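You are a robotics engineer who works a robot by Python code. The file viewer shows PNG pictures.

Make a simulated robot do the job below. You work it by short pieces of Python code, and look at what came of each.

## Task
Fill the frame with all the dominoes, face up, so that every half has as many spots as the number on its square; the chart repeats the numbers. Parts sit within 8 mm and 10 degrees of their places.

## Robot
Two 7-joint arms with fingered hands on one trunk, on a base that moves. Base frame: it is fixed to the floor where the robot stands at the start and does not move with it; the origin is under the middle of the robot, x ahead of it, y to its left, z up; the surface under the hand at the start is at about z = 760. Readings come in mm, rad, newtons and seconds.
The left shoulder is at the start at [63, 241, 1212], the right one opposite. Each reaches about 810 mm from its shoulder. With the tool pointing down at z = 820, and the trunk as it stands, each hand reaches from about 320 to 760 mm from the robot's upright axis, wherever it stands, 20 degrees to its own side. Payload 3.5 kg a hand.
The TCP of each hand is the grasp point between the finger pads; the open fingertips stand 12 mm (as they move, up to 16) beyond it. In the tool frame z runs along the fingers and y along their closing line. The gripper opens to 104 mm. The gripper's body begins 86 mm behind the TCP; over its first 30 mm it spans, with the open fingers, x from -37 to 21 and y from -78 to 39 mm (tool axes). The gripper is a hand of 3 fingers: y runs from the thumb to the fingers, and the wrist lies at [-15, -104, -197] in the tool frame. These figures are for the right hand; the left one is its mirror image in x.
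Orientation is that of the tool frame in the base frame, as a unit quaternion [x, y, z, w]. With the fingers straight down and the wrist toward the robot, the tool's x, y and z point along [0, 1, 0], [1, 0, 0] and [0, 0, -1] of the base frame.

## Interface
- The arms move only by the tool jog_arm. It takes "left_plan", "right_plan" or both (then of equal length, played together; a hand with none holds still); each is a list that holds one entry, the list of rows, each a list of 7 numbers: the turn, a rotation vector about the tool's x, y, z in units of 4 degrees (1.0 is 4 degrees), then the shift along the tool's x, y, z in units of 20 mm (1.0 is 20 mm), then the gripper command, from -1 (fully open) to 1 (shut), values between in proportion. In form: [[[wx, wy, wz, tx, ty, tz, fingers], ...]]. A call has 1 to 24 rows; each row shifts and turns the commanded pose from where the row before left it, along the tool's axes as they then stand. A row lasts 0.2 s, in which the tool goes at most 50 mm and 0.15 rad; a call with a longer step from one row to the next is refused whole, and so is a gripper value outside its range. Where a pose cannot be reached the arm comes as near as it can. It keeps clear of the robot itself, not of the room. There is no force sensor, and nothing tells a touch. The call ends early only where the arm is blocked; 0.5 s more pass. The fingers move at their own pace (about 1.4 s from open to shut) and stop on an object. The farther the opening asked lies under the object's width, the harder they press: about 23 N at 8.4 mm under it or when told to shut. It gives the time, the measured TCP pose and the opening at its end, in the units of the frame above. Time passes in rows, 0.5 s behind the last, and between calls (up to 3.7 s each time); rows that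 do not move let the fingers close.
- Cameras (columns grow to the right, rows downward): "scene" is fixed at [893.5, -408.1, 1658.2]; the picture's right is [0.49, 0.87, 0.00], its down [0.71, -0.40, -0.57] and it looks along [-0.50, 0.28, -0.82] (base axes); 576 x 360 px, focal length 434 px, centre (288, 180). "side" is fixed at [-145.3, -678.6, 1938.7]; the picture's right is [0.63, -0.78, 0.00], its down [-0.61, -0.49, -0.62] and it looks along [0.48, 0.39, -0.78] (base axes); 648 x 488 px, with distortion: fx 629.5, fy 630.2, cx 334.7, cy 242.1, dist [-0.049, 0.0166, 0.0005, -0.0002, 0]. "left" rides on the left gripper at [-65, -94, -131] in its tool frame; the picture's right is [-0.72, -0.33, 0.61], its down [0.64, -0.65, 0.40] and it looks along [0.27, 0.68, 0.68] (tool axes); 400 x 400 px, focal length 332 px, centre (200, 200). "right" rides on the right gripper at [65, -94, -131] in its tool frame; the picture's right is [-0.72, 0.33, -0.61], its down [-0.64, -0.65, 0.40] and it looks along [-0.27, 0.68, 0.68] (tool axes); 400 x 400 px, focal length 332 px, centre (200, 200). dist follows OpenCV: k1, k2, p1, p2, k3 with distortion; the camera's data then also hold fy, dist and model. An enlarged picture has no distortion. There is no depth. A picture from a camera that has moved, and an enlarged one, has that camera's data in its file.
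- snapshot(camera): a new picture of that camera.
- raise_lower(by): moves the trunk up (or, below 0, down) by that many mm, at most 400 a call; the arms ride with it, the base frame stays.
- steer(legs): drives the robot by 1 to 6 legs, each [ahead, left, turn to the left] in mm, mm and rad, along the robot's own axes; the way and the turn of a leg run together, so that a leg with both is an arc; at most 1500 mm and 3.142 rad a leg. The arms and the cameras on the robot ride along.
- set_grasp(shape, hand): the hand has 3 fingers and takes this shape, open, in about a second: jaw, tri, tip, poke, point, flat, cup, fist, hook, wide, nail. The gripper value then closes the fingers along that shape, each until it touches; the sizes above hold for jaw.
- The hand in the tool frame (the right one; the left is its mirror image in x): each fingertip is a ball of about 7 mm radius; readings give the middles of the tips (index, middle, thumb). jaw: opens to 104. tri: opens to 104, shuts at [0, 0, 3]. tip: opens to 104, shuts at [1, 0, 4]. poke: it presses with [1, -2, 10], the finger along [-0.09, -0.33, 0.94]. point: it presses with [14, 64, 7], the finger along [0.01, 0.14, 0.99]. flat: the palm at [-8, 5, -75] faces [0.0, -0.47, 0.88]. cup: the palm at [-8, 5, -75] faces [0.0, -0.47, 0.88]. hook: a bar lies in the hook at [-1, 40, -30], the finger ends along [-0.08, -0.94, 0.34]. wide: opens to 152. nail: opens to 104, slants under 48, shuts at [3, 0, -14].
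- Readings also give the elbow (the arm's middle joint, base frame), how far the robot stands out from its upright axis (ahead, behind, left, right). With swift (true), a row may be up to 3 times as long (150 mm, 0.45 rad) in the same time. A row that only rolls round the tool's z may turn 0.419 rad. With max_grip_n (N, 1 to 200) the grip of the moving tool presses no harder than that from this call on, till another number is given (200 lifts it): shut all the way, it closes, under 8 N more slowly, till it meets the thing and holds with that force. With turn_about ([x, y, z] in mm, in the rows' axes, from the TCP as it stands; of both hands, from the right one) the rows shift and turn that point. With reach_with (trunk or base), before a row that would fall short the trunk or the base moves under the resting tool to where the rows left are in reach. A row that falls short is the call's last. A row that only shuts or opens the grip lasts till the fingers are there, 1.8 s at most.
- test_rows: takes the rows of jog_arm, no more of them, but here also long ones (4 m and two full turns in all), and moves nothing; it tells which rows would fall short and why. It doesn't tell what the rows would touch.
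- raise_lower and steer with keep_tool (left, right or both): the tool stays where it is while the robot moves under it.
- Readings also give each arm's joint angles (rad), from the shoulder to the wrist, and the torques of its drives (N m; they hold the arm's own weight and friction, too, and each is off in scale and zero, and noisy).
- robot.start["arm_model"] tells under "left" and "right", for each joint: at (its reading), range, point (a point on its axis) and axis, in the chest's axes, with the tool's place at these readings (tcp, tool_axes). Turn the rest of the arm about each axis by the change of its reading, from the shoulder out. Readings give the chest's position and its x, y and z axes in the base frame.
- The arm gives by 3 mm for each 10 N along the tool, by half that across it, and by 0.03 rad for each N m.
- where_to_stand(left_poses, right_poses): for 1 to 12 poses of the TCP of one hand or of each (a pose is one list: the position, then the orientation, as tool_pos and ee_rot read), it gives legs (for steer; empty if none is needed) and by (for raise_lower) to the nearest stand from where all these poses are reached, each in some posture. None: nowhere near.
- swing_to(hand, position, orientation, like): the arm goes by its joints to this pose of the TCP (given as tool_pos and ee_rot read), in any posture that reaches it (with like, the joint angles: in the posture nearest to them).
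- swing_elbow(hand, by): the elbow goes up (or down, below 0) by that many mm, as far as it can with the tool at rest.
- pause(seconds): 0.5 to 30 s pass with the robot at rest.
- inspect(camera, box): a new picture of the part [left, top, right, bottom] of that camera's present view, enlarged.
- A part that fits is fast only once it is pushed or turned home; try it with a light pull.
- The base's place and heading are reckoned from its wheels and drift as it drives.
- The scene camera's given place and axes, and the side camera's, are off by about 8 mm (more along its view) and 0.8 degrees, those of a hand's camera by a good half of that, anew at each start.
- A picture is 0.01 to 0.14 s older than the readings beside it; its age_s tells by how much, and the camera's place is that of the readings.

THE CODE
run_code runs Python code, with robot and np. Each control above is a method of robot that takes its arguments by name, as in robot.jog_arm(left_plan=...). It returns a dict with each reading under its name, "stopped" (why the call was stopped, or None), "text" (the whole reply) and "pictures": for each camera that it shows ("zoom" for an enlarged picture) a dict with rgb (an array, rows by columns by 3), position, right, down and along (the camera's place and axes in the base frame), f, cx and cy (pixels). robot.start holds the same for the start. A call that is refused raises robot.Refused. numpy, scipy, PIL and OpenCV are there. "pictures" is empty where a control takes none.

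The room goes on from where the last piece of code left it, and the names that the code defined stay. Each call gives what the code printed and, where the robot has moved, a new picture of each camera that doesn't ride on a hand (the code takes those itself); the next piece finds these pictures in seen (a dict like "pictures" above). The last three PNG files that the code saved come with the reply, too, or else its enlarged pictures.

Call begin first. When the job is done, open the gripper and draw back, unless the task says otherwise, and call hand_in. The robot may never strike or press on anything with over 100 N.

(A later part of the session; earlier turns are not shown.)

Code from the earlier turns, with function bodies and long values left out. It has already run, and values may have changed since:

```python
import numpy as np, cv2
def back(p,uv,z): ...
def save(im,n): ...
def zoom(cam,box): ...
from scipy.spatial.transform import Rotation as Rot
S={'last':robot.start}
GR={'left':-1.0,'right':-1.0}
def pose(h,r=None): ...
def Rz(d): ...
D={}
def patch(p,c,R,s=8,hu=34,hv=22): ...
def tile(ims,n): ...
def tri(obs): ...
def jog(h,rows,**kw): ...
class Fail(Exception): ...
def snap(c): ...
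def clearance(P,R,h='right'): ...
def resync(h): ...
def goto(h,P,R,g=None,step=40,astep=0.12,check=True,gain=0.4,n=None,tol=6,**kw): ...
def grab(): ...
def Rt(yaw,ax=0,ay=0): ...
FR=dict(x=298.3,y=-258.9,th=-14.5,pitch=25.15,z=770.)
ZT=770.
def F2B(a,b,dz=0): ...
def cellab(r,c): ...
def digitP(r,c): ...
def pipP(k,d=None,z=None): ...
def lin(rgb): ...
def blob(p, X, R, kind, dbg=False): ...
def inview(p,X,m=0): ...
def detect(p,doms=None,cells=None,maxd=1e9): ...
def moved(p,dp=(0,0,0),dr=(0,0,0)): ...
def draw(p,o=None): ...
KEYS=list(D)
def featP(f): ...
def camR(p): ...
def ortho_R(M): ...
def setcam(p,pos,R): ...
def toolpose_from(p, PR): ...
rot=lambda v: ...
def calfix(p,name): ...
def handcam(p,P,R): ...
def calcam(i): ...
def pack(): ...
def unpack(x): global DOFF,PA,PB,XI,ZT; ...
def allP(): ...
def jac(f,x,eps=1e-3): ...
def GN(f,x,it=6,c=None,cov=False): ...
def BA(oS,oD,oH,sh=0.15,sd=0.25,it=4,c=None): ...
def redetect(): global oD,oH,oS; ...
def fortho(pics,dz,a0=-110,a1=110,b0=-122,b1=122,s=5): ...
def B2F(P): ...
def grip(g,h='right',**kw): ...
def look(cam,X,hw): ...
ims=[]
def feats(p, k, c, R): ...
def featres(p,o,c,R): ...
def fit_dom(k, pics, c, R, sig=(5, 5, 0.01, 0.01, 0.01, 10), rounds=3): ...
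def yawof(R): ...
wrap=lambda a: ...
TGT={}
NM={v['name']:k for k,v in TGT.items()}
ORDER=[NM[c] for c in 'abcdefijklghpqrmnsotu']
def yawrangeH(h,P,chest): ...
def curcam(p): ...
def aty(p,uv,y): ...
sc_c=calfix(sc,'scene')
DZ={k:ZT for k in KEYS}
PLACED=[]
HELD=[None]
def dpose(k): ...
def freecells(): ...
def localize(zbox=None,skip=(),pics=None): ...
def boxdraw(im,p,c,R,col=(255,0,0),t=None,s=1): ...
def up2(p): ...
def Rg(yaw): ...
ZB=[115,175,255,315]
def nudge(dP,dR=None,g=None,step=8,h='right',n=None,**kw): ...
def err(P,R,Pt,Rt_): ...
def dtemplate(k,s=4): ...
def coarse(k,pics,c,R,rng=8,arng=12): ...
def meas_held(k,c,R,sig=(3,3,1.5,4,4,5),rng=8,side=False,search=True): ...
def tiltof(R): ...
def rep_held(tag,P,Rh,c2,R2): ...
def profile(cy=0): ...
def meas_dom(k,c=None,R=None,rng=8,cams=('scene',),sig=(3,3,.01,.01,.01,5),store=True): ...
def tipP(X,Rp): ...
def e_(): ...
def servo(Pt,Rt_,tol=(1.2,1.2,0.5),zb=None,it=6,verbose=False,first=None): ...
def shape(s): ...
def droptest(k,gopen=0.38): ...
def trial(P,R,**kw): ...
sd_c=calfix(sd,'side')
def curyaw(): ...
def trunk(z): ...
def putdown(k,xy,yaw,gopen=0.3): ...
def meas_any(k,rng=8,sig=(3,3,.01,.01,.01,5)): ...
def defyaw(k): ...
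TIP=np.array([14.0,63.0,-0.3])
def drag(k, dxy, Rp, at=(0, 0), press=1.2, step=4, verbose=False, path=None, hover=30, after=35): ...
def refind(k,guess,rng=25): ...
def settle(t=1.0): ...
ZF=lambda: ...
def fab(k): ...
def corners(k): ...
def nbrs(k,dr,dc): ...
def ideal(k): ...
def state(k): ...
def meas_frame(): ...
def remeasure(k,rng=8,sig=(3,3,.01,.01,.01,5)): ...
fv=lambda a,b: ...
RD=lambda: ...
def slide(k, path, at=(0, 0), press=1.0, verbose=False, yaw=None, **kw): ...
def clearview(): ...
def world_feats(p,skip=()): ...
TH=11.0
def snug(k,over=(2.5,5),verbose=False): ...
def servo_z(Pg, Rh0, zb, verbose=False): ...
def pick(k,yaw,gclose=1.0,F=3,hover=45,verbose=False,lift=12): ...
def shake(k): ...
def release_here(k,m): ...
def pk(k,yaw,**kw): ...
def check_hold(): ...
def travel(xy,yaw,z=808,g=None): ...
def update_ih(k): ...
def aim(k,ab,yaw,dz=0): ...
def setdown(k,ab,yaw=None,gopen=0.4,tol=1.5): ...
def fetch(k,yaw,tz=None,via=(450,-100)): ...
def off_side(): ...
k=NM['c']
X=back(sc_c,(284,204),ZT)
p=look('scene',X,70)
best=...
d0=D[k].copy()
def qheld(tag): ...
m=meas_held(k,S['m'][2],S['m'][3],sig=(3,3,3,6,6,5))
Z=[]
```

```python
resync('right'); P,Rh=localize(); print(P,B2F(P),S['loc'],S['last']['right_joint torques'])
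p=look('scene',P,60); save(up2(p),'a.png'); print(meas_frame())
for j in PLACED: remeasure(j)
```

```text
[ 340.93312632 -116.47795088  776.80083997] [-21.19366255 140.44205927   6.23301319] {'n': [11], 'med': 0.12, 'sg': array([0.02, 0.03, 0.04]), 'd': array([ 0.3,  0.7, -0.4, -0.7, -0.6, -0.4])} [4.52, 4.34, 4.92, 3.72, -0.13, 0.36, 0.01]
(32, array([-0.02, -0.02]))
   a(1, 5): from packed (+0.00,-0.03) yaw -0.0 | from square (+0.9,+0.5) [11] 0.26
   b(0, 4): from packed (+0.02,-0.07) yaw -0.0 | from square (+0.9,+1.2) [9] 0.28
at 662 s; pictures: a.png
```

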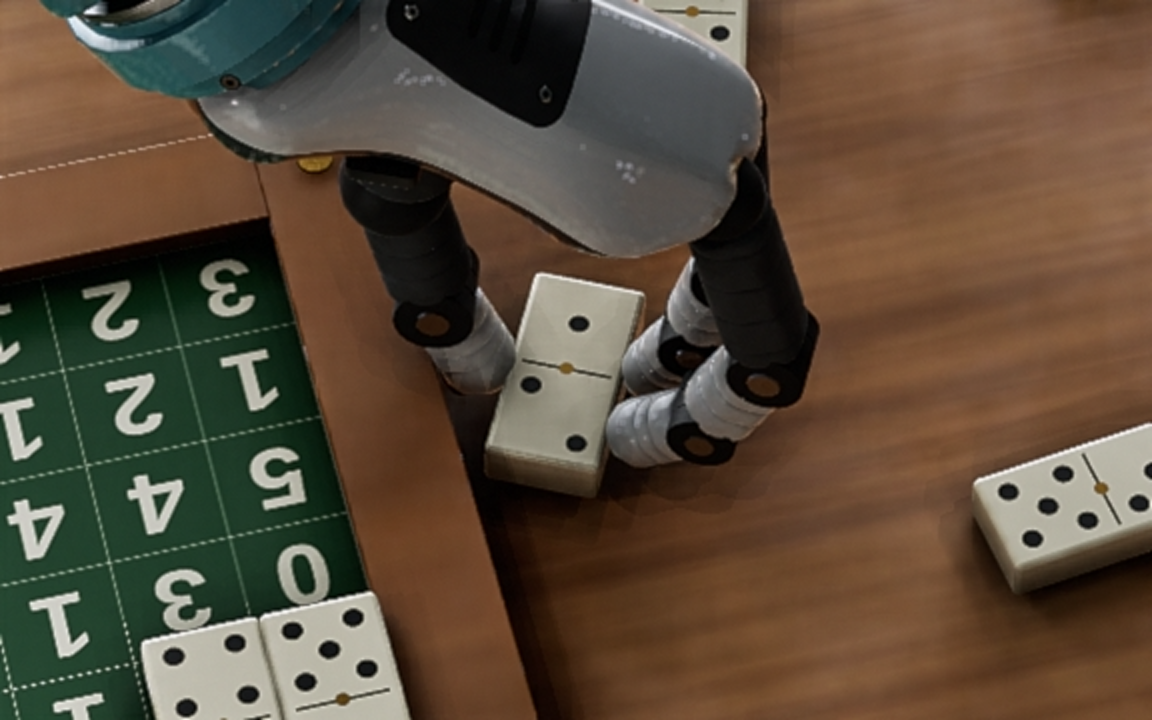

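```python
y0=curyaw(); goto('right',[358,-82,777],Rg(y0),step=6)
def endurance(n):
    base=np.array([358,-82,777.]); log=[]
    for i in range(n):
        s=(-1)**i
        goto('right',base+[8*s,8*s,0],Rg(60+25*s),step=16,astep=0.08,check=False,gain=0.1)
        z=handcam(zoom('right',ZB),np.zeros(3),np.eye(3)); t,Rl=S['ih']
        c,R,inf=fit_dom(HELD[0],[z],t,Rl,sig=(1,1,.6,3,3,3))
        log.append([*c,*np.degrees(Rot.from_matrix(R@Rl.T).as_rotvec()),S['last']['right_gripper_width'],inf['n'][0]])
        if inf['n'][0]<3: print('LOST or moved at',i); break
    log=np.array(log); print('t',S['last']['time'],'first',log[0].round(1),'last',log[-1].round(1),'std',log.std(0).round(2),'z',log[:,2].round(1))
    goto('right',base,Rg(60),step=16,astep=0.08,check=False)
def relay():
    t,Rl=S['ih']; P,Rh=pose('right'); m=meas_held(k,P+Rh@t,Rh@Rl,sig=(3,3,3,6,6,5)); release_here(k,m)
relay()
for gc,F in((0.63,200),(1,10),(0.585,200)):
    pick(k,defyaw(k),gclose=gc,F=F,hover=15,lift=4); endurance(18); relay()
```

```text
picked (1, 2) dz=-0.1 w 19.9 [[6.5, 16.4, 3.7], [-11.0, 15.8, 4.1], [0.1, -19.2, 3.2]] | tcp [354.3 -85.9 777.3] dom [354.04 -87.27 773.81] -40.4 tilt [ 1.3 -0.1] | inhand [-0.71 -1.24  3.52] -0.4 [5, 8] 0.58 1.32
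LOST or moved at 8
t 700.7 first [-0.6 -1.1  3.6  0.5  2.8 -1.3 20.5  5. ] last [-0.7 -1.2  3.5  0.   0.   0.  20.9  0. ] std [0.61 0.1  0.08 0.23 0.71 0.43 0.34 1.57] z [3.6 3.7 3.7 3.7 3.7 3.7 3.8 3.8 3.5]
picked (1, 2) dz=-0.2 w 18.8 [[5.7, 16.2, 4.1], [-10.5, 16.5, 3.3], [0.0, -18.9, 3.0]] | tcp [354.6 -81.  776.3] dom [354.96 -82.89 773.51] -30.4 tilt [-0.4 -0.1] | inhand [-1.23 -1.55  2.76] 1.3 [5, 8] 0.44 1.36
LOST or moved at 6
t 735.0 first [-1.1 -1.5  2.8 -0.3  0.2  0.  18.7  5. ] last [-1.2 -1.6  2.8  0.   0.   0.  17.5  0. ] std [0.51 0.15 0.07 0.34 0.61 0.62 0.59 1.75] z [2.8 2.8 2.8 2.9 2.9 3.  2.8]
picked (1, 2) dz=-0.0 w 20.0 [[6.3, 16.6, 4.4], [-11.0, 18.0, 4.3], [0.4, -18.4, 2.7]] | tcp [355.5 -80.3 777.3] dom [357.5  -82.45 773.89] -29.2 tilt [-2.1 -0.3] | inhand [-2.78 -0.85  3.44] -1.6 [5, 8] 1.05 1.25
LOST or moved at 8
t 772.6 first [-2.7 -0.9  3.5  0.3  1.4 -1.1 21.6  5. ] last [-2.8 -0.8  3.4  0.   0.   0.  20.9  0. ] std [0.63 0.02 0.12 0.27 0.86 0.47 0.22 1.57] z [3.5 3.6 3.6 3.6 3.7 3.7 3.8 3.8 3.4]
at 779 s; pictures: scene, side, 1318_zoom.png, 1319_zoom.png, 1325_zoom.png
```

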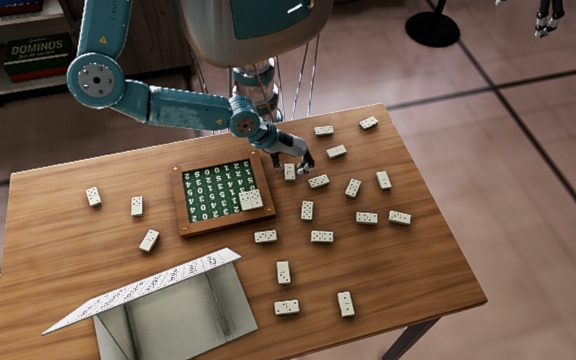

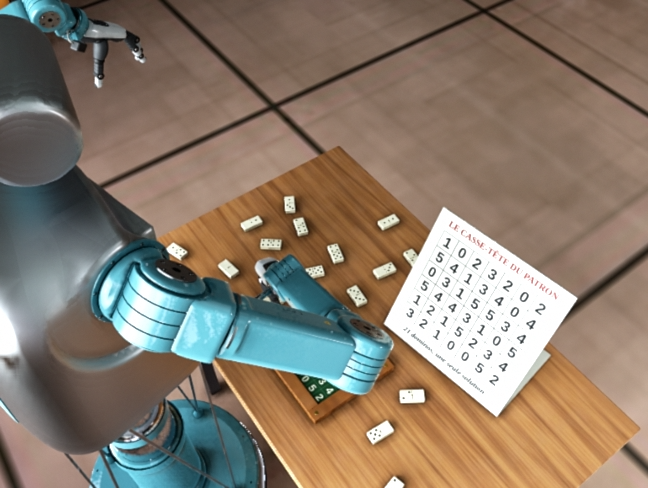

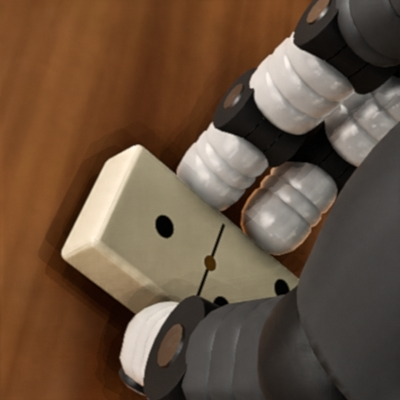

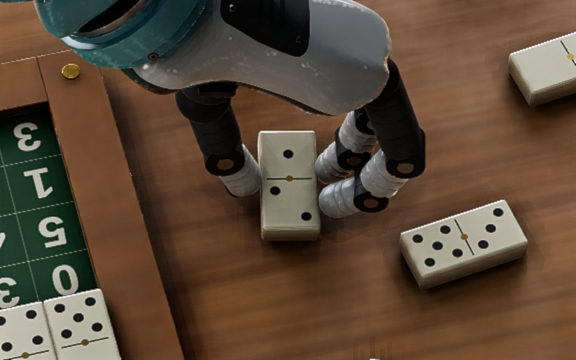

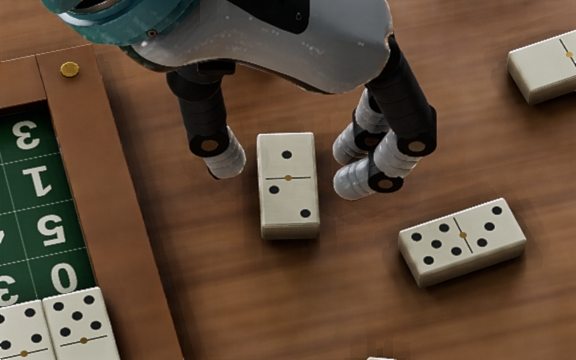

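```python
def pk(k,yaw,**kw):
    wide=abs(np.cos(np.radians(yaw-D[k][2])))>0.7
    return pick(k,yaw,gclose=0.22 if wide else 0.68,F=10,**kw)
def check_hold():
    if HELD[0] is None: return
    z=handcam(snap('right'),np.zeros(3),np.eye(3)); t,Rl=S['ih']
    im=patch(z,t,Rl,s=2,hu=22,hv=10).astype(float); mx=im.max(2); mn=im.min(2)
    frac=((mx>110)&(im[...,1]>0.82*im[...,0])&(im[...,1]<1.1*im[...,0])).mean(); S['frac']=frac
    if frac<0.3: raise Fail(f'lost the domino? {frac:.2f} width {S["last"]["right_gripper_width"]}')
travel.__defaults__=(805,None)
meas_dom((3,5))
pk(k,defyaw(k),hover=15); check_hold(); print(S['frac'])
setdown(k,ideal(k)+[-5,-off_side()]); remeasure(k); snug(k)
k=NM['d']; print(defyaw(k)); fetch(k,defyaw(k)); setdown(k,ideal(k)+[-5,-off_side()]); remeasure(k); snug(k); print(meas_frame())
```

```text
picked (1, 2) dz=0.1 w 18.9 [[6.2, 16.8, 3.9], [-11.1, 16.5, 3.7], [0.4, -18.6, 3.4]] | tcp [355.1 -82.7 783.6] dom [355.58 -84.76 780.78] -28.6 tilt [-0.9  0.8] | inhand [-1.38 -1.61  2.83] 1.4 [5, 8] 0.32 1.38
0.6678977272727272
set dz=0.3 [19] 1.28
   c(1, 2): from packed (-4.89,-27.65) yaw +0.5 | from square (-4.0,-25.5) [8] 0.26
   c(1, 2): from packed (+0.03,-0.07) yaw -0.0 | from square (+0.9,+2.1) [8] 0.27
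-21.150896578493303
picked (3, 3) dz=-0.0 w 20.7 [[5.9, 16.0, 4.3], [-10.9, 15.6, 4.0], [-0.8, -17.6, 3.7]] | tcp [ 489.  -219.6  784.3] dom [ 487.71 -221.13  781.08] -112.7 tilt [-0.3 -0.6] | inhand [-1.92 -0.63  3.19] 1.4 [7, 0] 0.06 0.69
set dz=0.2 [22] 1.11
   d(3, 3): from packed (-6.86,-27.65) yaw -1.4 | from square (-6.0,-24.7) [11] 0.24
   d(3, 3): from packed (+0.02,-0.10) yaw +0.0 | from square (+0.9,+2.9) [11] 0.23
(19, array([-0.01,  0.02]))
at 857 s; pictures: scene, side, 1428_zoom.png, 1448_zoom.png, 1449_zoom.png
```

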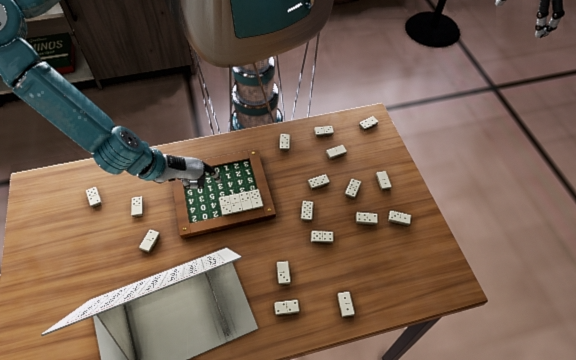

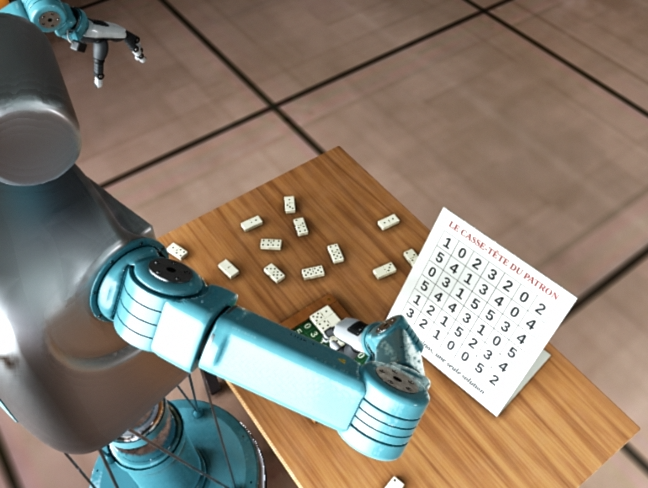

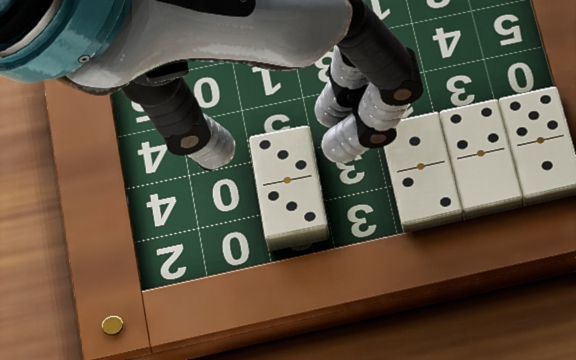

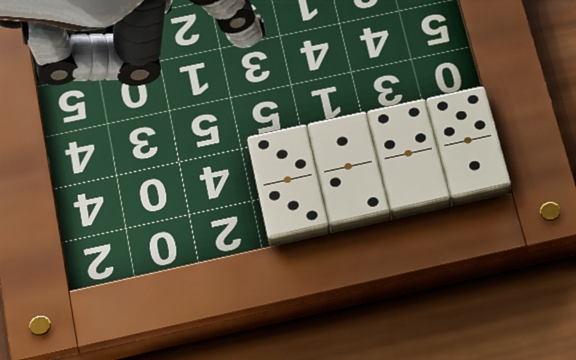

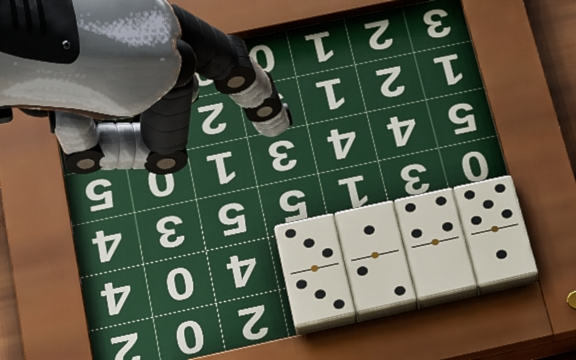

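```python
def boxdist(Q,c,yaw,hu,hv):
    q=np.abs((Q-np.array(c[:2]))@Rz(yaw)[:2,:2])-[hu,hv]
    return np.linalg.norm(np.maximum(q,0),axis=1)+np.minimum(q.max(1),0)
def fingerzone(P,yaw,op):
    h=op/2+7
    pts=[(x,y) for x in np.linspace(-19,14,8) for y in np.linspace(h-7,h+14,6)]+[(x,-y) for x in np.linspace(-8.5,8.5,4) for y in np.linspace(h-7,h+10,5)]
    return np.array(P[:2])+np.array(pts)@Rg(yaw)[:2,:2].T
def room(k,yaw):
    wide=abs(np.cos(np.radians(yaw-D[k][2])))>0.7
    Q=fingerzone(D[k][:2]-(Rg(yaw)@[-2,0,0])[:2],yaw,64 if wide else 39)
    o=[(boxdist(Q,D[j],D[j][2],24,12).min(),TGT[j]['name']) for j in KEYS if j!=k and j not in PLACED]+[(boxdist(Q,[FR['x'],FR['y']],FR['th'],99.5,112).min(),'frame')]
    d,n=min(o); return round(d,1),n
def fetch(k,yaw,tz=None,via=(450,-100)):
    if room(k,yaw)[0]<3: raise Fail(f'no room {room(k,yaw)}')
    shape('jaw'); wide=abs(np.cos(np.radians(yaw-D[k][2])))>0.7
    if tz: travel(via,min(max(yaw,10),80),z=812); trunk(tz)
    travel(D[k][:2],yaw,g=-0.22 if wide else 0.25); pk(k,yaw,hover=30)
    if tz: travel(via,min(max(yaw,10),80),z=798); trunk(1285); check_hold()
for j in ORDER:
    if j not in PLACED: y=defyaw(j); print(TGT[j]['name'],j,D[j][:2].round(),round(y),[(round(wrap(y+d)),room(j,y+d)) for d in(0,-90,90,180)])
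STG=(358,-85)
k=NM['e']; fetch(k,defyaw(k)-180,tz=1200); putdown(k,STG,-60); print(defyaw(k))
fetch(k,defyaw(k)); setdown(k,ideal(k)+[-5,-off_side()]); remeasure(k); snug(k)
```

```text
e (2, 4) [561.   8.] 146 [(146, (np.float64(19.4), np.str_('h'))), (56, (np.float64(-0.8), np.str_('p'))), (-124, (np.float64(3.0), np.str_('p'))), (-34, (np.float64(29.1), np.str_('h')))]
f (0, 2) [ 367. -455.] -139 [(-139, (np.float64(35.0), 'frame')), (131, (np.float64(24.1), 'frame')), (-49, (np.float64(31.7), 'frame')), (41, (np.float64(25.8), 'frame'))]
i (0, 5) [ 267. -450.] 70 [(70, (np.float64(47.1), 'frame')), (-20, (np.float64(21.8), np.str_('f'))), (160, (np.float64(31.4), np.str_('f'))), (-110, (np.float64(44.7), np.str_('u')))]
j (3, 4) [267. -46.] -121 [(-121, (np.float64(34.7), 'frame')), (149, (np.float64(53.2), 'frame')), (-31, (np.float64(45.8), 'frame')), (59, (np.float64(43.3), 'frame'))]
k (1, 4) [320. 187.] 182 [(-178, (np.float64(77.6), np.str_('s'))), (92, (np.float64(53.5), np.str_('s'))), (-88, (np.float64(47.2), np.str_('s'))), (2, (np.float64(87.3), np.str_('s')))]
l (5, 5) [ 475. -104.] 54 [(54, (np.float64(35.5), np.str_('o'))), (-36, (np.float64(1.2), np.str_('o'))), (144, (np.float64(10.0), np.str_('o'))), (-126, (np.float64(31.8), 'frame'))]
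g (0, 3) [ 583. -229.] -114 [(-114, (np.float64(48.8), np.str_('q'))), (156, (np.float64(15.1), np.str_('q'))), (-24, (np.float64(10.9), np.str_('q'))), (66, (np.float64(46.7), np.str_('q')))]
h (4, 4) [476.  28.] 36 [(36, (np.float64(22.2), np.str_('m'))), (-54, (np.float64(18.1), np.str_('e'))), (126, (np.float64(25.5), np.str_('n'))), (-144, (np.float64(18.2), np.str_('m')))]
p (1, 3) [598.  77.] 135 [(135, (np.float64(38.8), np.str_('e'))), (45, (np.float64(4.3), np.str_('e'))), (-135, (np.float64(-1.3), np.str_('e'))), (-45, (np.float64(32.3), np.str_('e')))]
q (2, 2) [ 652. -261.] -22 [(-22, (np.float64(15.6), np.str_('g'))), (-112, (np.float64(41.9), np.str_('g'))), (68, (np.float64(40.2), np.str_('g'))), (158, (np.float64(11.5), np.str_('g')))]
r (1, 1) [ 707. -150.] 69 [(69, (np.float64(62.7), np.str_('q'))), (-21, (np.float64(88.4), np.str_('q'))), (159, (np.float64(83.3), np.str_('q'))), (-111, (np.float64(58.5), np.str_('q')))]
m (3, 5) [418. -35.] 172 [(172, (np.float64(31.0), np.str_('l'))), (82, (np.float64(23.0), np.str_('h'))), (-98, (np.float64(24.1), np.str_('l'))), (-8, (np.float64(23.4), np.str_('l')))]
n (0, 1) [493. 109.] -109 [(-109, (np.float64(17.7), np.str_('h'))), (161, (np.float64(39.3), np.str_('p'))), (-19, (np.float64(35.3), np.str_('p'))), (71, (np.float64(21.8), np.str_('h')))]
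s (2, 3) [284.  65.] 159 [(159, (np.float64(27.8), np.str_('t'))), (69, (np.float64(40.1), np.str_('t'))), (-111, (np.float64(41.4), np.str_('j'))), (-21, (np.float64(21.6), np.str_('t')))]
o (4, 5) [ 550. -109.] -32 [(-32, (np.float64(19.3), np.str_('l'))), (-122, (np.float64(25.9), np.str_('l'))), (58, (np.float64(32.3), np.str_('l'))), (148, (np.float64(9.1), np.str_('l')))]
t (0, 0) [360.  55.] -7 [(-7, (np.float64(24.6), np.str_('s'))), (-97, (np.float64(40.8), np.str_('m'))), (83, (np.float64(44.5), np.str_('s'))), (173, (np.float64(19.2), np.str_('s')))]
u (2, 5) [ 190. -532.] 88 [(88, (np.float64(50.3), np.str_('i'))), (-2, (np.float64(59.6), np.str_('i'))), (178, (np.float64(69.9), np.str_('i'))), (-92, (np.float64(57.6), np.str_('i')))]
picked (2, 4) dz=-0.1 w 22.1 [[5.6, 17.8, 3.8], [-10.2, 17.3, 3.2], [-0.4, -17.1, 1.6]] | tcp [563.2   9.5 785.1] dom [562.1    7.54 781.94] -123.7 tilt [-0.1 -0.6] | inhand [-2.2   0.19  3.17] -0.5 [7, 2] 0.18 0.82
Traceback (most recent call last):
  File "code57", line 23, in <module>
    k=NM['e']; fetch(k,defyaw(k)-180,tz=1200); putdown(k,STG,-60); print(defyaw(k))
                                               ~~~~~~~^^^^^^^^^^^
  File "code35", line 29, in putdown
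    meas_any(k); print(f'put {k} dz={dz:.1f}',D[k].round(1),S['inf']['n'],S['inf']['rms'])
    ~~~~~~~~^^^
  File "code35", line 33, in meas_any
    except Fail: return meas_dom(k,rng=rng,cams=('scene','side'),sig=sig)
                        ~~~~~~~~^^^^^^^^^^^^^^^^^^^^^^^^^^^^^^^^^^^^^^^^^
  File "code29", line 9, in meas_dom
    if sum(inf['n'])<4 or inf['rms']>2.5: raise Fail(f'bad fit {k} {inf["n"]} {inf["rms"]} {s_}')
                                          ^^^^^^^^^^^^^^^^^^^^^^^^^^^^^^^^^^^^^^^^^^^^^^^^^^^^^^^
Fail: bad fit (2, 4) [2, 0] 0.09 0.39
at 894 s; pictures: scene, side, 1501_zoom.png, 1502_zoom.png, 1503_zoom.png
```

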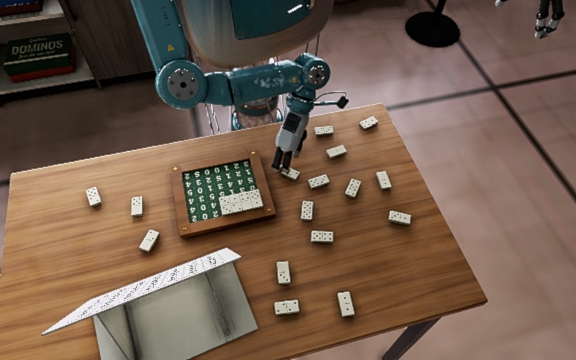

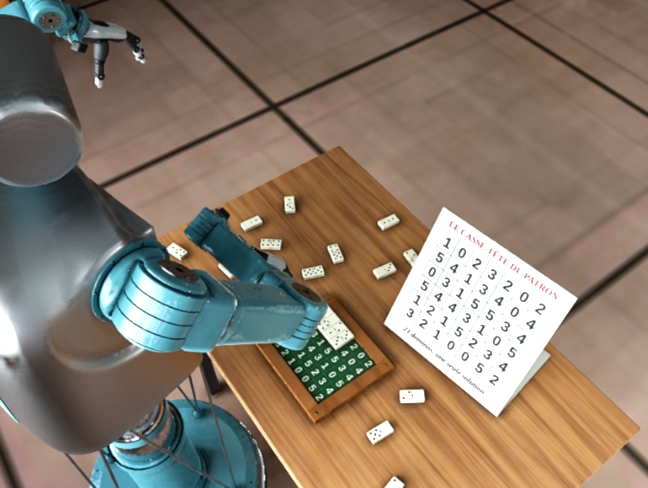

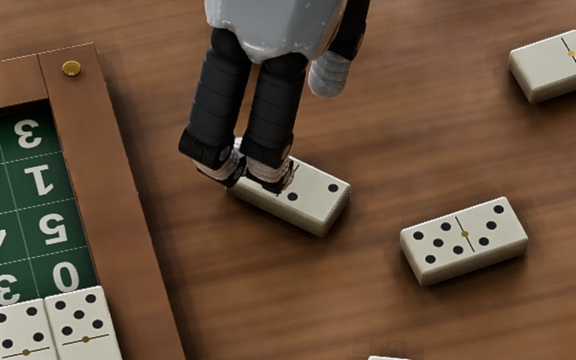

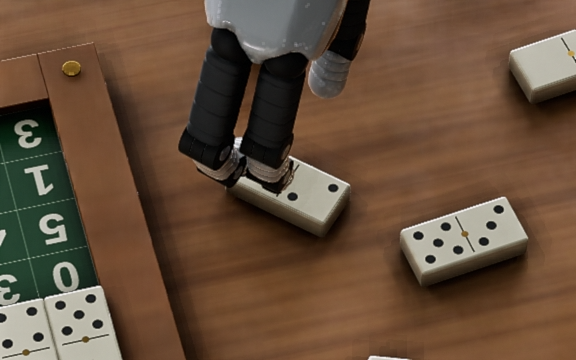

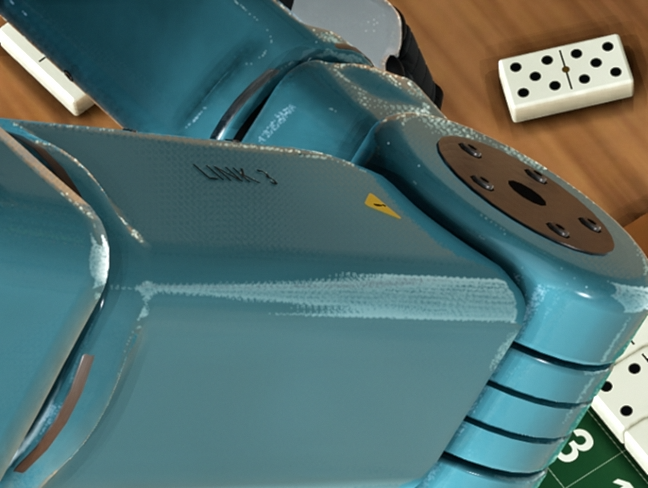

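```python
def putdown(k,xy,yaw,gopen=0.3):
    t,Rl=S['ih']; Rh0=Rg(yaw); Pt=np.array([*xy,ZT])-Rh0@t
    travel(Pt[:2],yaw)
    goto('right',Pt+[0,0,10],Rh0,step=8,check=False); settle(0.5)
    P,Rh=localize()
    nudge([0,0,(Pt[2]+10-P[2])*0.7-9.8],Rh0@Rh.T,step=3); settle(0.7)
    P,Rh=localize(); dz=P[2]-Pt[2]
    if dz>1.3: nudge([0,0,-dz*0.8],step=2); settle(0.7); P,Rh=localize(); dz=P[2]-Pt[2]
    grip(gopen); HELD[0]=None; settle(0.5)
    nudge([0,0,12],step=4); nudge([0,0,25],step=15)
    c=P+Rh@t; DZ[k]=ZT; D[k]=np.array([c[0],c[1],yawof(Rh@Rl)])
    travel(np.array(xy)+[-15,0],60,z=812); meas_any(k); print(f'put {k} dz={dz:.1f}',D[k].round(1),S['inf']['n'],S['inf']['rms'])
travel(np.array(STG)+[-15,0],60,z=812); meas_any(k); print(D[k],S['inf']['n'],defyaw(k),room(k,defyaw(k)))
fetch(k,defyaw(k)); setdown(k,ideal(k)+[-5,-off_side()]); remeasure(k); snug(k)
```

```text
[ 358.5931449   -85.47659067 -149.70510579] [11] 120.29489421213037 (np.float64(29.7), 'frame')
picked (2, 4) dz=0.6 w 22.7 [[6.2, 16.8, 3.9], [-11.1, 17.3, 3.7], [0.9, -16.9, 2.2]] | tcp [357.5 -86.7 785.9] dom [358.68 -86.18 782.28] -149.0 tilt [-0.1  0.3] | inhand [-1.27 -0.18  3.67] -0.6 [8, 4] 0.31 0.98
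set dz=0.8 [29] 1.26
   e(2, 4): from packed (-5.17,-27.08) yaw -1.5 | from square (-4.3,-23.3) [11] 0.26
   e(2, 4): from packed (+0.02,-0.28) yaw -0.0 | from square (+0.9,+3.5) [11] 0.23
at 943 s; pictures: scene, side, 1561_zoom.png, 1572_zoom.png, 1592_zoom.png
```

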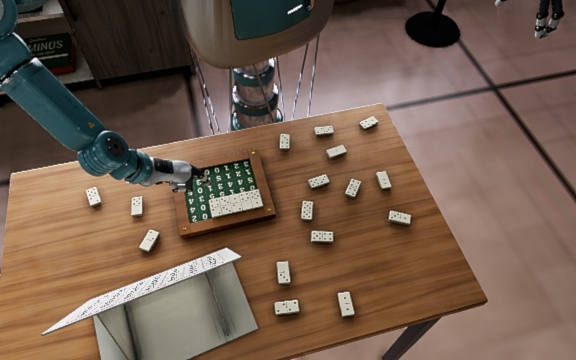

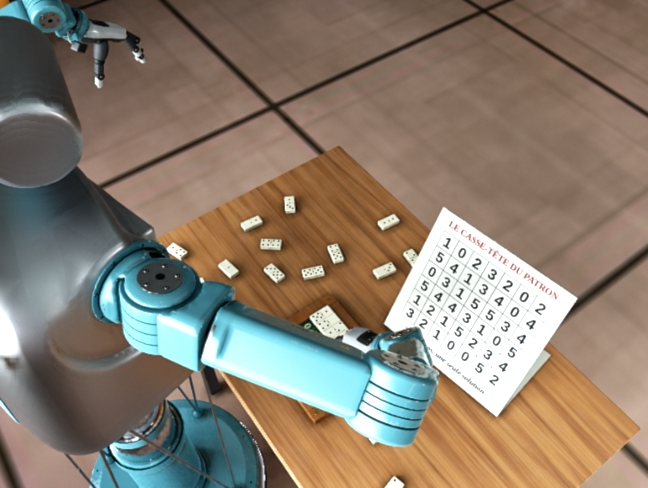

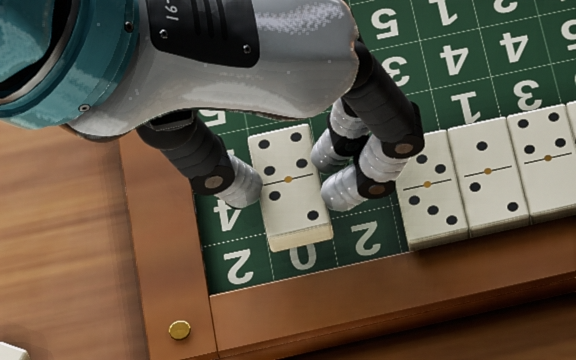

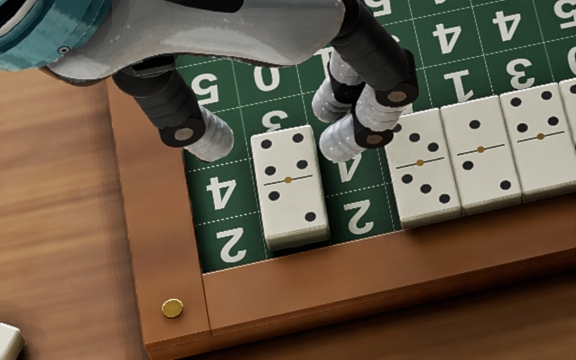

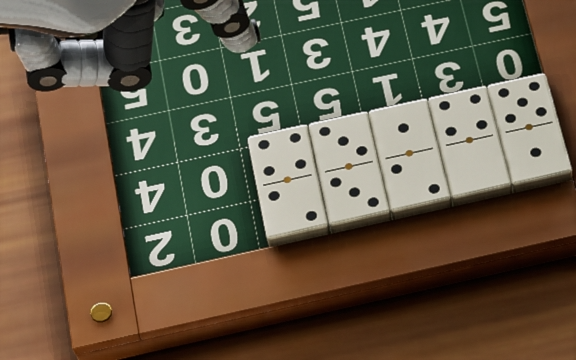

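```python
k=NM['f']; fetch(k,defyaw(k)+180); putdown(k,(355,-455),130); print(defyaw(k),room(k,defyaw(k)))
fetch(k,defyaw(k)); setdown(k,ideal(k)+[-off_side(),-3.1],tol=0.7)
```

```text
picked (0, 2) dz=0.0 w 21.7 [[5.9, 16.1, 3.7], [-10.7, 18.0, 3.7], [0.0, -17.8, 2.5]] | tcp [ 366.9 -453.   784.4] dom [ 367.42 -454.26  781.22] 131.8 tilt [-1.1  0.8] | inhand [-1.34 -0.41  3.22] -1.1 [6, 4] 0.16 1.13
put (0, 2) dz=-0.0 [ 354.3 -456.1 -137.8] [7] 0.21
-47.76803465493646 (np.float64(34.2), np.str_('i'))
picked (0, 2) dz=-0.1 w 21.5 [[6.2, 16.0, 4.1], [-9.0, 16.4, 3.8], [-0.2, -17.9, 1.9]] | tcp [ 356.5 -456.5  785.7] dom [ 355.06 -457.04  782.77] -136.7 tilt [ 0.3 -0. ] | inhand [-1.43 -0.59  2.92] -0.7 [4, 6] 0.83 0.72
Traceback (most recent call last):
  File "code59", line 3, in <module>
    fetch(k,defyaw(k)); setdown(k,ideal(k)+[-off_side(),-3.1],tol=0.7)
                        ~~~~~~~^^^^^^^^^^^^^^^^^^^^^^^^^^^^^^^^^^^^^^^
  File "code49", line 27, in setdown
    Pt,Rh0,y=aim(k,ab,yaw); travel(Pt[:2],y,z=812)
                            ~~~~~~^^^^^^^^^^^^^^^^
  File "code49", line 12, in travel
    goto('right',[*(P[:2]+(np.array(xy)-P[:2])*i/n),z],Rg(y0+(yaw-y0)*i/n),g=g,step=16 if slow else 28,astep=0.08 if slow else 0.12); check_hold()
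                                                                                                                                      ~~~~~~~~~~^^
  File "code56", line 10, in check_hold
    if frac<0.3: raise Fail(f'lost the domino? {frac:.2f} width {S["last"]["right_gripper_width"]}')
                 ^^^^^^^^^^^^^^^^^^^^^^^^^^^^^^^^^^^^^^^^^^^^^^^^^^^^^^^^^^^^^^^^^^^^^^^^^^^^^^^^^^^
Fail: lost the domino? 0.22 width 15.0
at 991 s; pictures: scene, side, 1657_zoom.png, 1663_zoom.png, 1664_zoom.png
```

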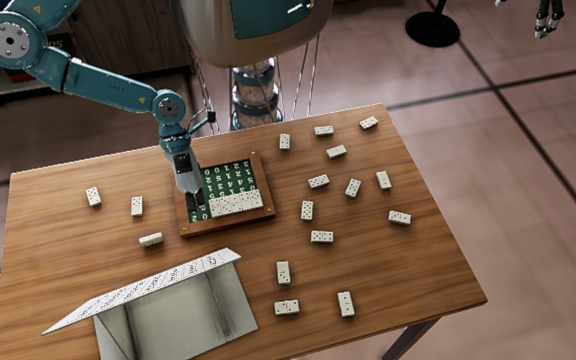

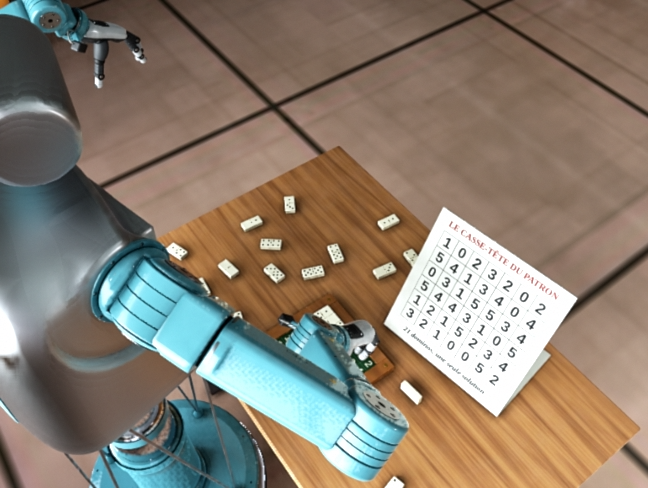

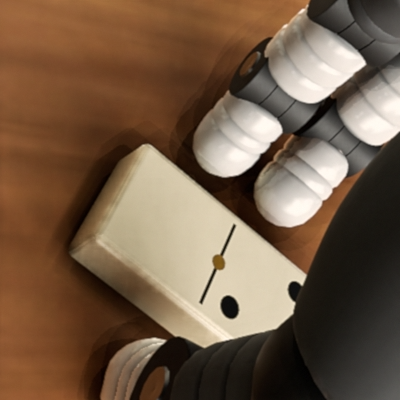

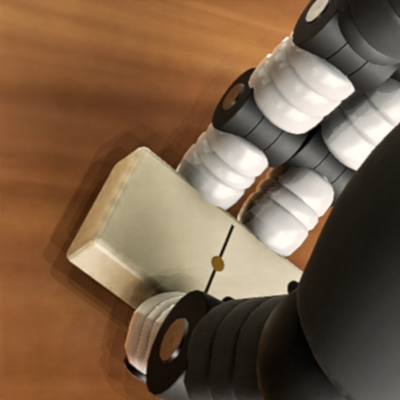

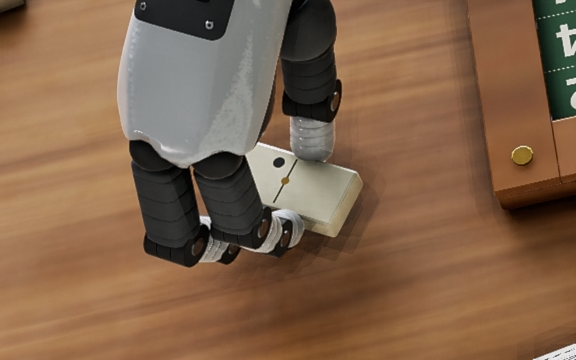

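```python
HELD[0]=None; X=tri([(sc_c,(151,240)),(sd_c,(411,392))]); print(X,S['last']['right_fingertips'])
p1=look('scene',X,45); p2=look('side',X,45); save(up2(p1),'a.png'); save(up2(p2),'b.png')
```

```text
[ 370.05739074 -450.4713422   771.55784715] [[6.1, 15.2, 4.4], [-11.4, 16.7, 3.5], [-0.2, -16.4, 2.8]]
at 991 s; pictures: a.png, b.png
```

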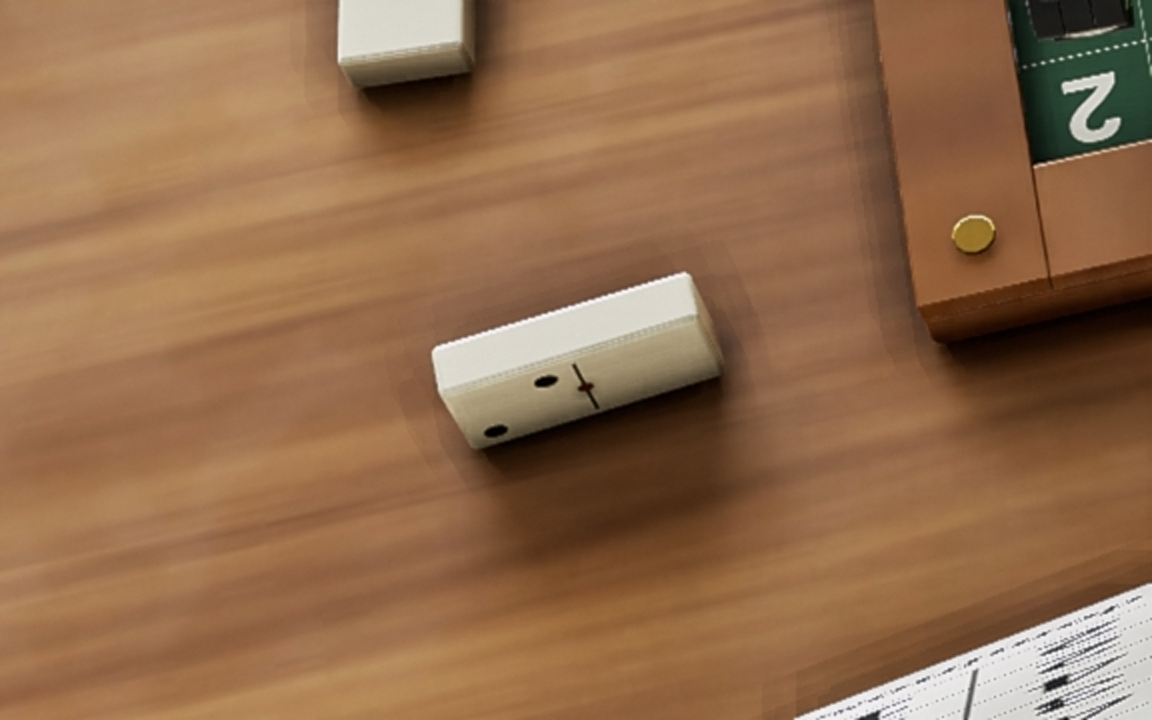

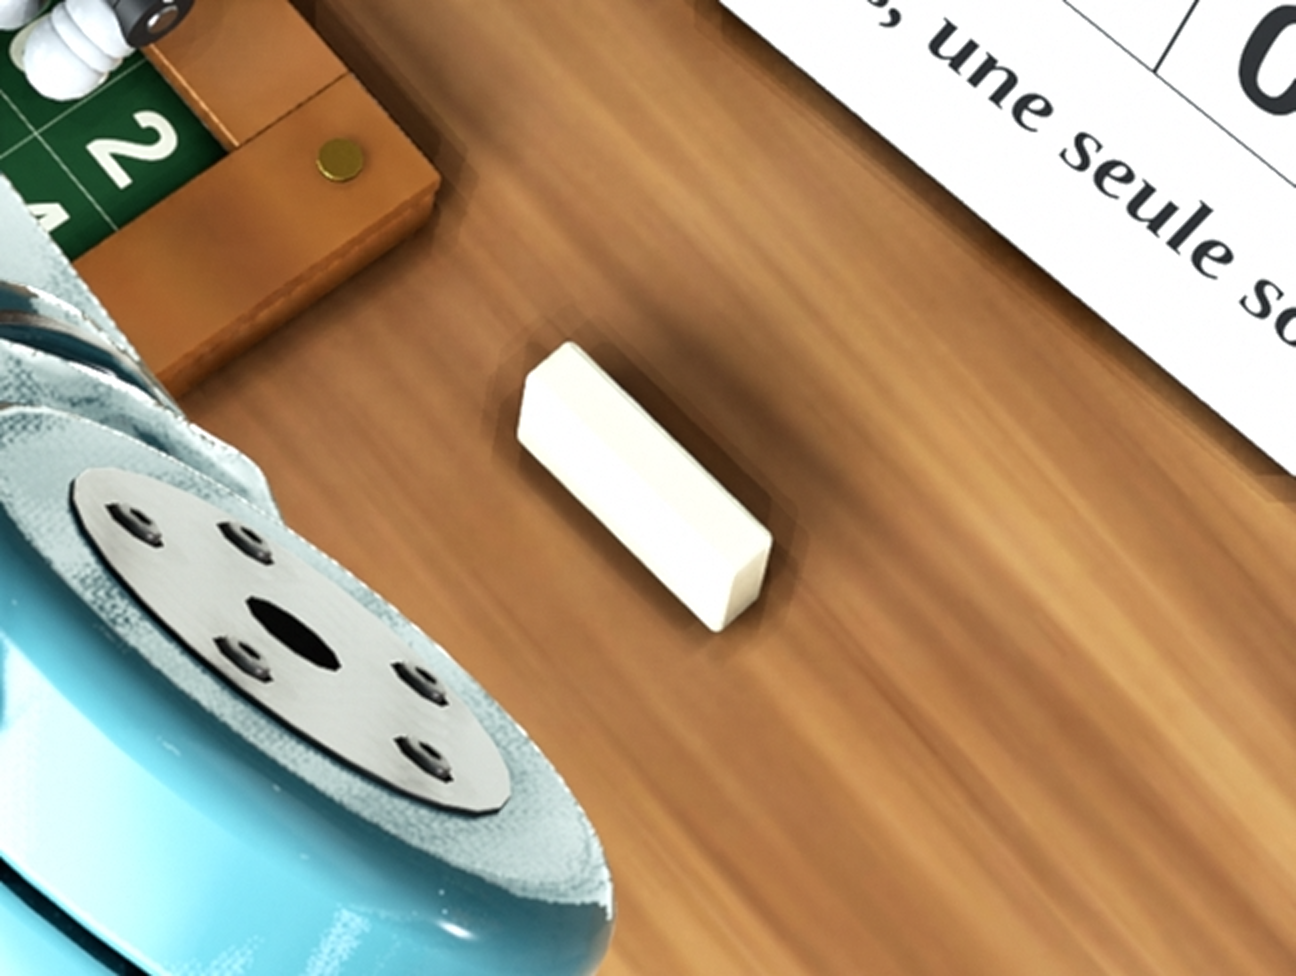

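```python
k=NM['f']; ZTAB=ZT-TH
E1=back(p1,np.array([437,370])/2,ZTAB+24); E2=back(p1,np.array([693,293])/2,ZTAB+24); print(E1,E2,np.linalg.norm(E1-E2))
C=(E1+E2)/2; ax=(E2-E1)/np.linalg.norm(E2-E1); nrm=np.array([ax[1],-ax[0],0]); yw=np.degrees(np.arctan2(nrm[1],nrm[0])); print(C,nrm,yw)
shape('point'); Rp=Rt(yw)
Bc=C+nrm*(5.5+7.5+8)+[0,0,-3]     # ball centre, 8 mm in front of the face
Pt=Bc-Rp@TIP
travel(Pt[:2],yw,z=825); goto('right',Pt+[0,0,15],Rp,step=8); goto('right',Pt,Rp,step=4); settle(.7)
print(pose('right')[0]-Pt)
nudge(-nrm*8,step=2); nudge(-nrm*16+[0,0,4],step=1.5); settle(1); nudge([0,0,35],step=10)
travel((300,-400),40,z=825)
p1=look('scene',C,45); save(up2(p1),'a.png')
```

```text
[ 366.089965   -473.00864477  782.56658929] [ 374.13203718 -426.37475477  782.56658929] 47.32224236244519
[ 370.11100109 -449.69169977  782.56658929] [ 0.98545394 -0.16994275  0.        ] -9.78449065651023
[-2.14273721 -0.14954078  0.13341071]
at 1007 s; pictures: scene, side, a.png
```

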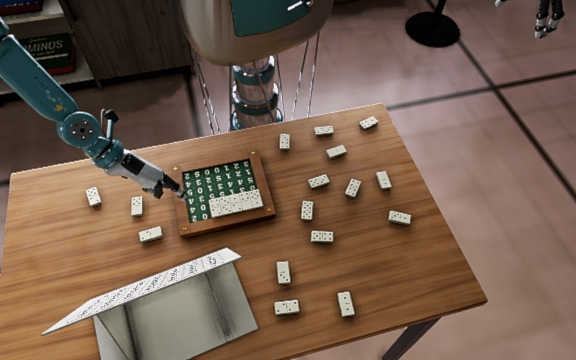

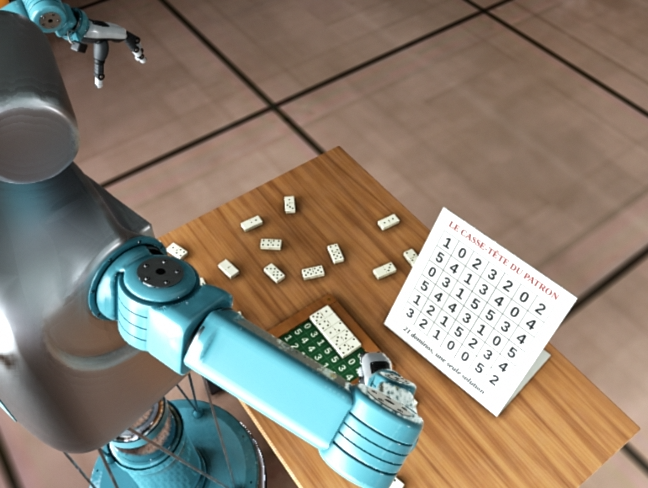

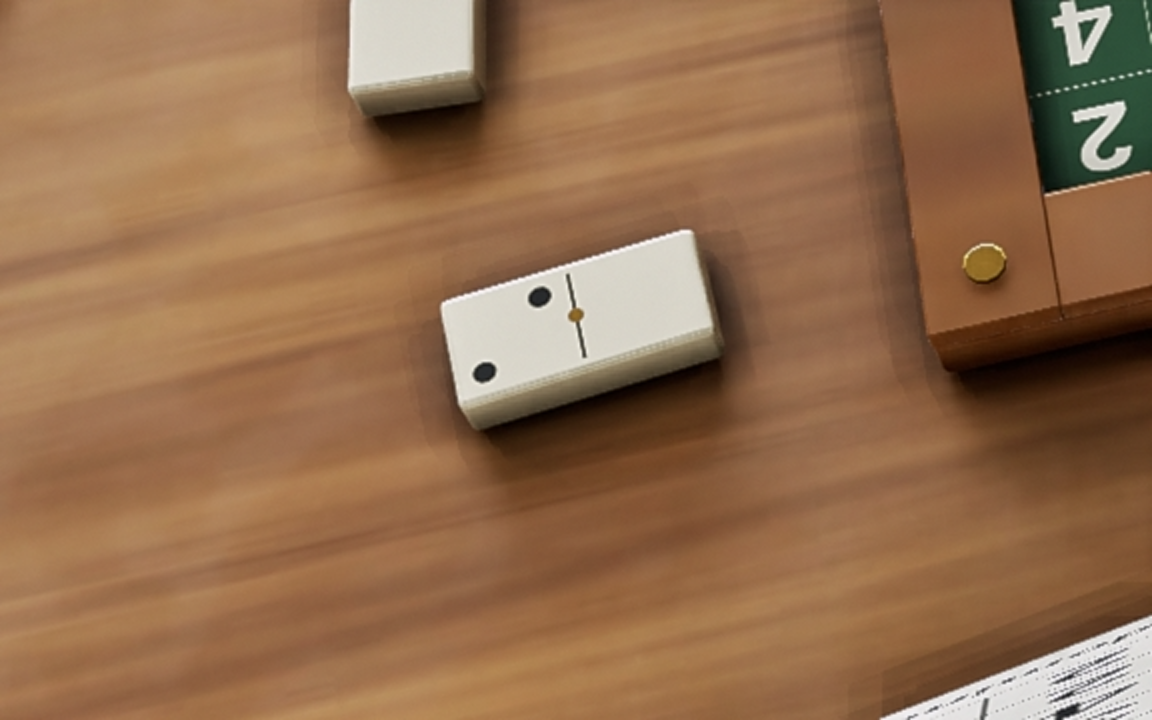

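```python
Xc=back(p1,np.array([576,315])/2,ZT); meas_dom(k,Xc,Rz(-100)); print(D[k],defyaw(k))
travel((380,-280),50,z=850); travel((430,-170),65,z=880)
P0=np.array([430,-170,880.]); v=sc_c['position']-P0; v/=np.linalg.norm(v)
tx=-v; ty=np.cross([0,0,1],v); ty/=np.linalg.norm(ty); tz=np.cross(tx,ty); Rprof=np.stack([tx,ty,tz],1)
goto('right',P0,Rprof); settle(1); PP=toolpose_from(snap('right'),pose('right'))
def prof2(tag):
    P,Rh=PP; p=look('scene',P+Rh@[0,0,-5],62)
    s=6; im=patch(p,P+Rh@[0,0,-8],np.stack([Rh[:,1],-Rh[:,2],-Rh[:,0]],1),s=s,hu=62,hv=26).copy()
    for zz in range(-30,20,10):
        y=int((26+8+zz)*s); cv2.line(im,(0,y),(im.shape[1],y),(255,255,0) if zz else (255,0,0),1); cv2.putText(im,str(zz),(2,y-2),0,0.45,(255,255,0))
    for yy in(-24,-12,12,24): x=int((62+yy)*s); cv2.line(im,(x,0),(x,im.shape[0]),(0,255,255),1)
    cv2.putText(im,tag,(300,20),0,0.7,(255,255,255),2); print(tag,S['last']['right_gripper_width'],S['last']['right_fingertips'])
    return im
ims=[]
for sh,ops in(('jaw',(48,22)),('tip',(48,22)),('wide',(48,22)),('nail',(56,46,34,22))):
    shape(sh); full=152 if sh=='wide' else 104
    for op in ops: grip(1-2*op/full,max_grip_n=200); settle(1); ims.append(prof2(f'{sh} {op}'))
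save(tile(ims,2),'a.png')
```

```text
[ 353.33435404 -447.06914676  -99.73620522] -9.736205222471455
Traceback (most recent call last):
  File "code62", line 6, in <module>
    goto('right',P0,Rprof); settle(1); PP=toolpose_from(snap('right'),pose('right'))
    ~~~~^^^^^^^^^^^^^^^^^^
  File "code12", line 22, in goto
    if not t.startswith('every row is in reach'): raise Fail(t)
                                                  ^^^^^^^^^^^^^
Fail: right hand would fall short: row 7, 8, 9 (row 7: joint 5 at its end (1 is at the shoulder); short by 0.0 mm and 0.087 rad; another posture of the arm reaches the last pose; with reach_with the robot looks for a place from which the rows are in reach)
right fingertips at the last pose, as now bent (base frame): [[451.0, -110.0, 867.0], [389.0, -157.0, 919.0], [415.0, -127.0, 879.0]]
at 1012 s; pictures: scene, side, 1691_zoom.png
```

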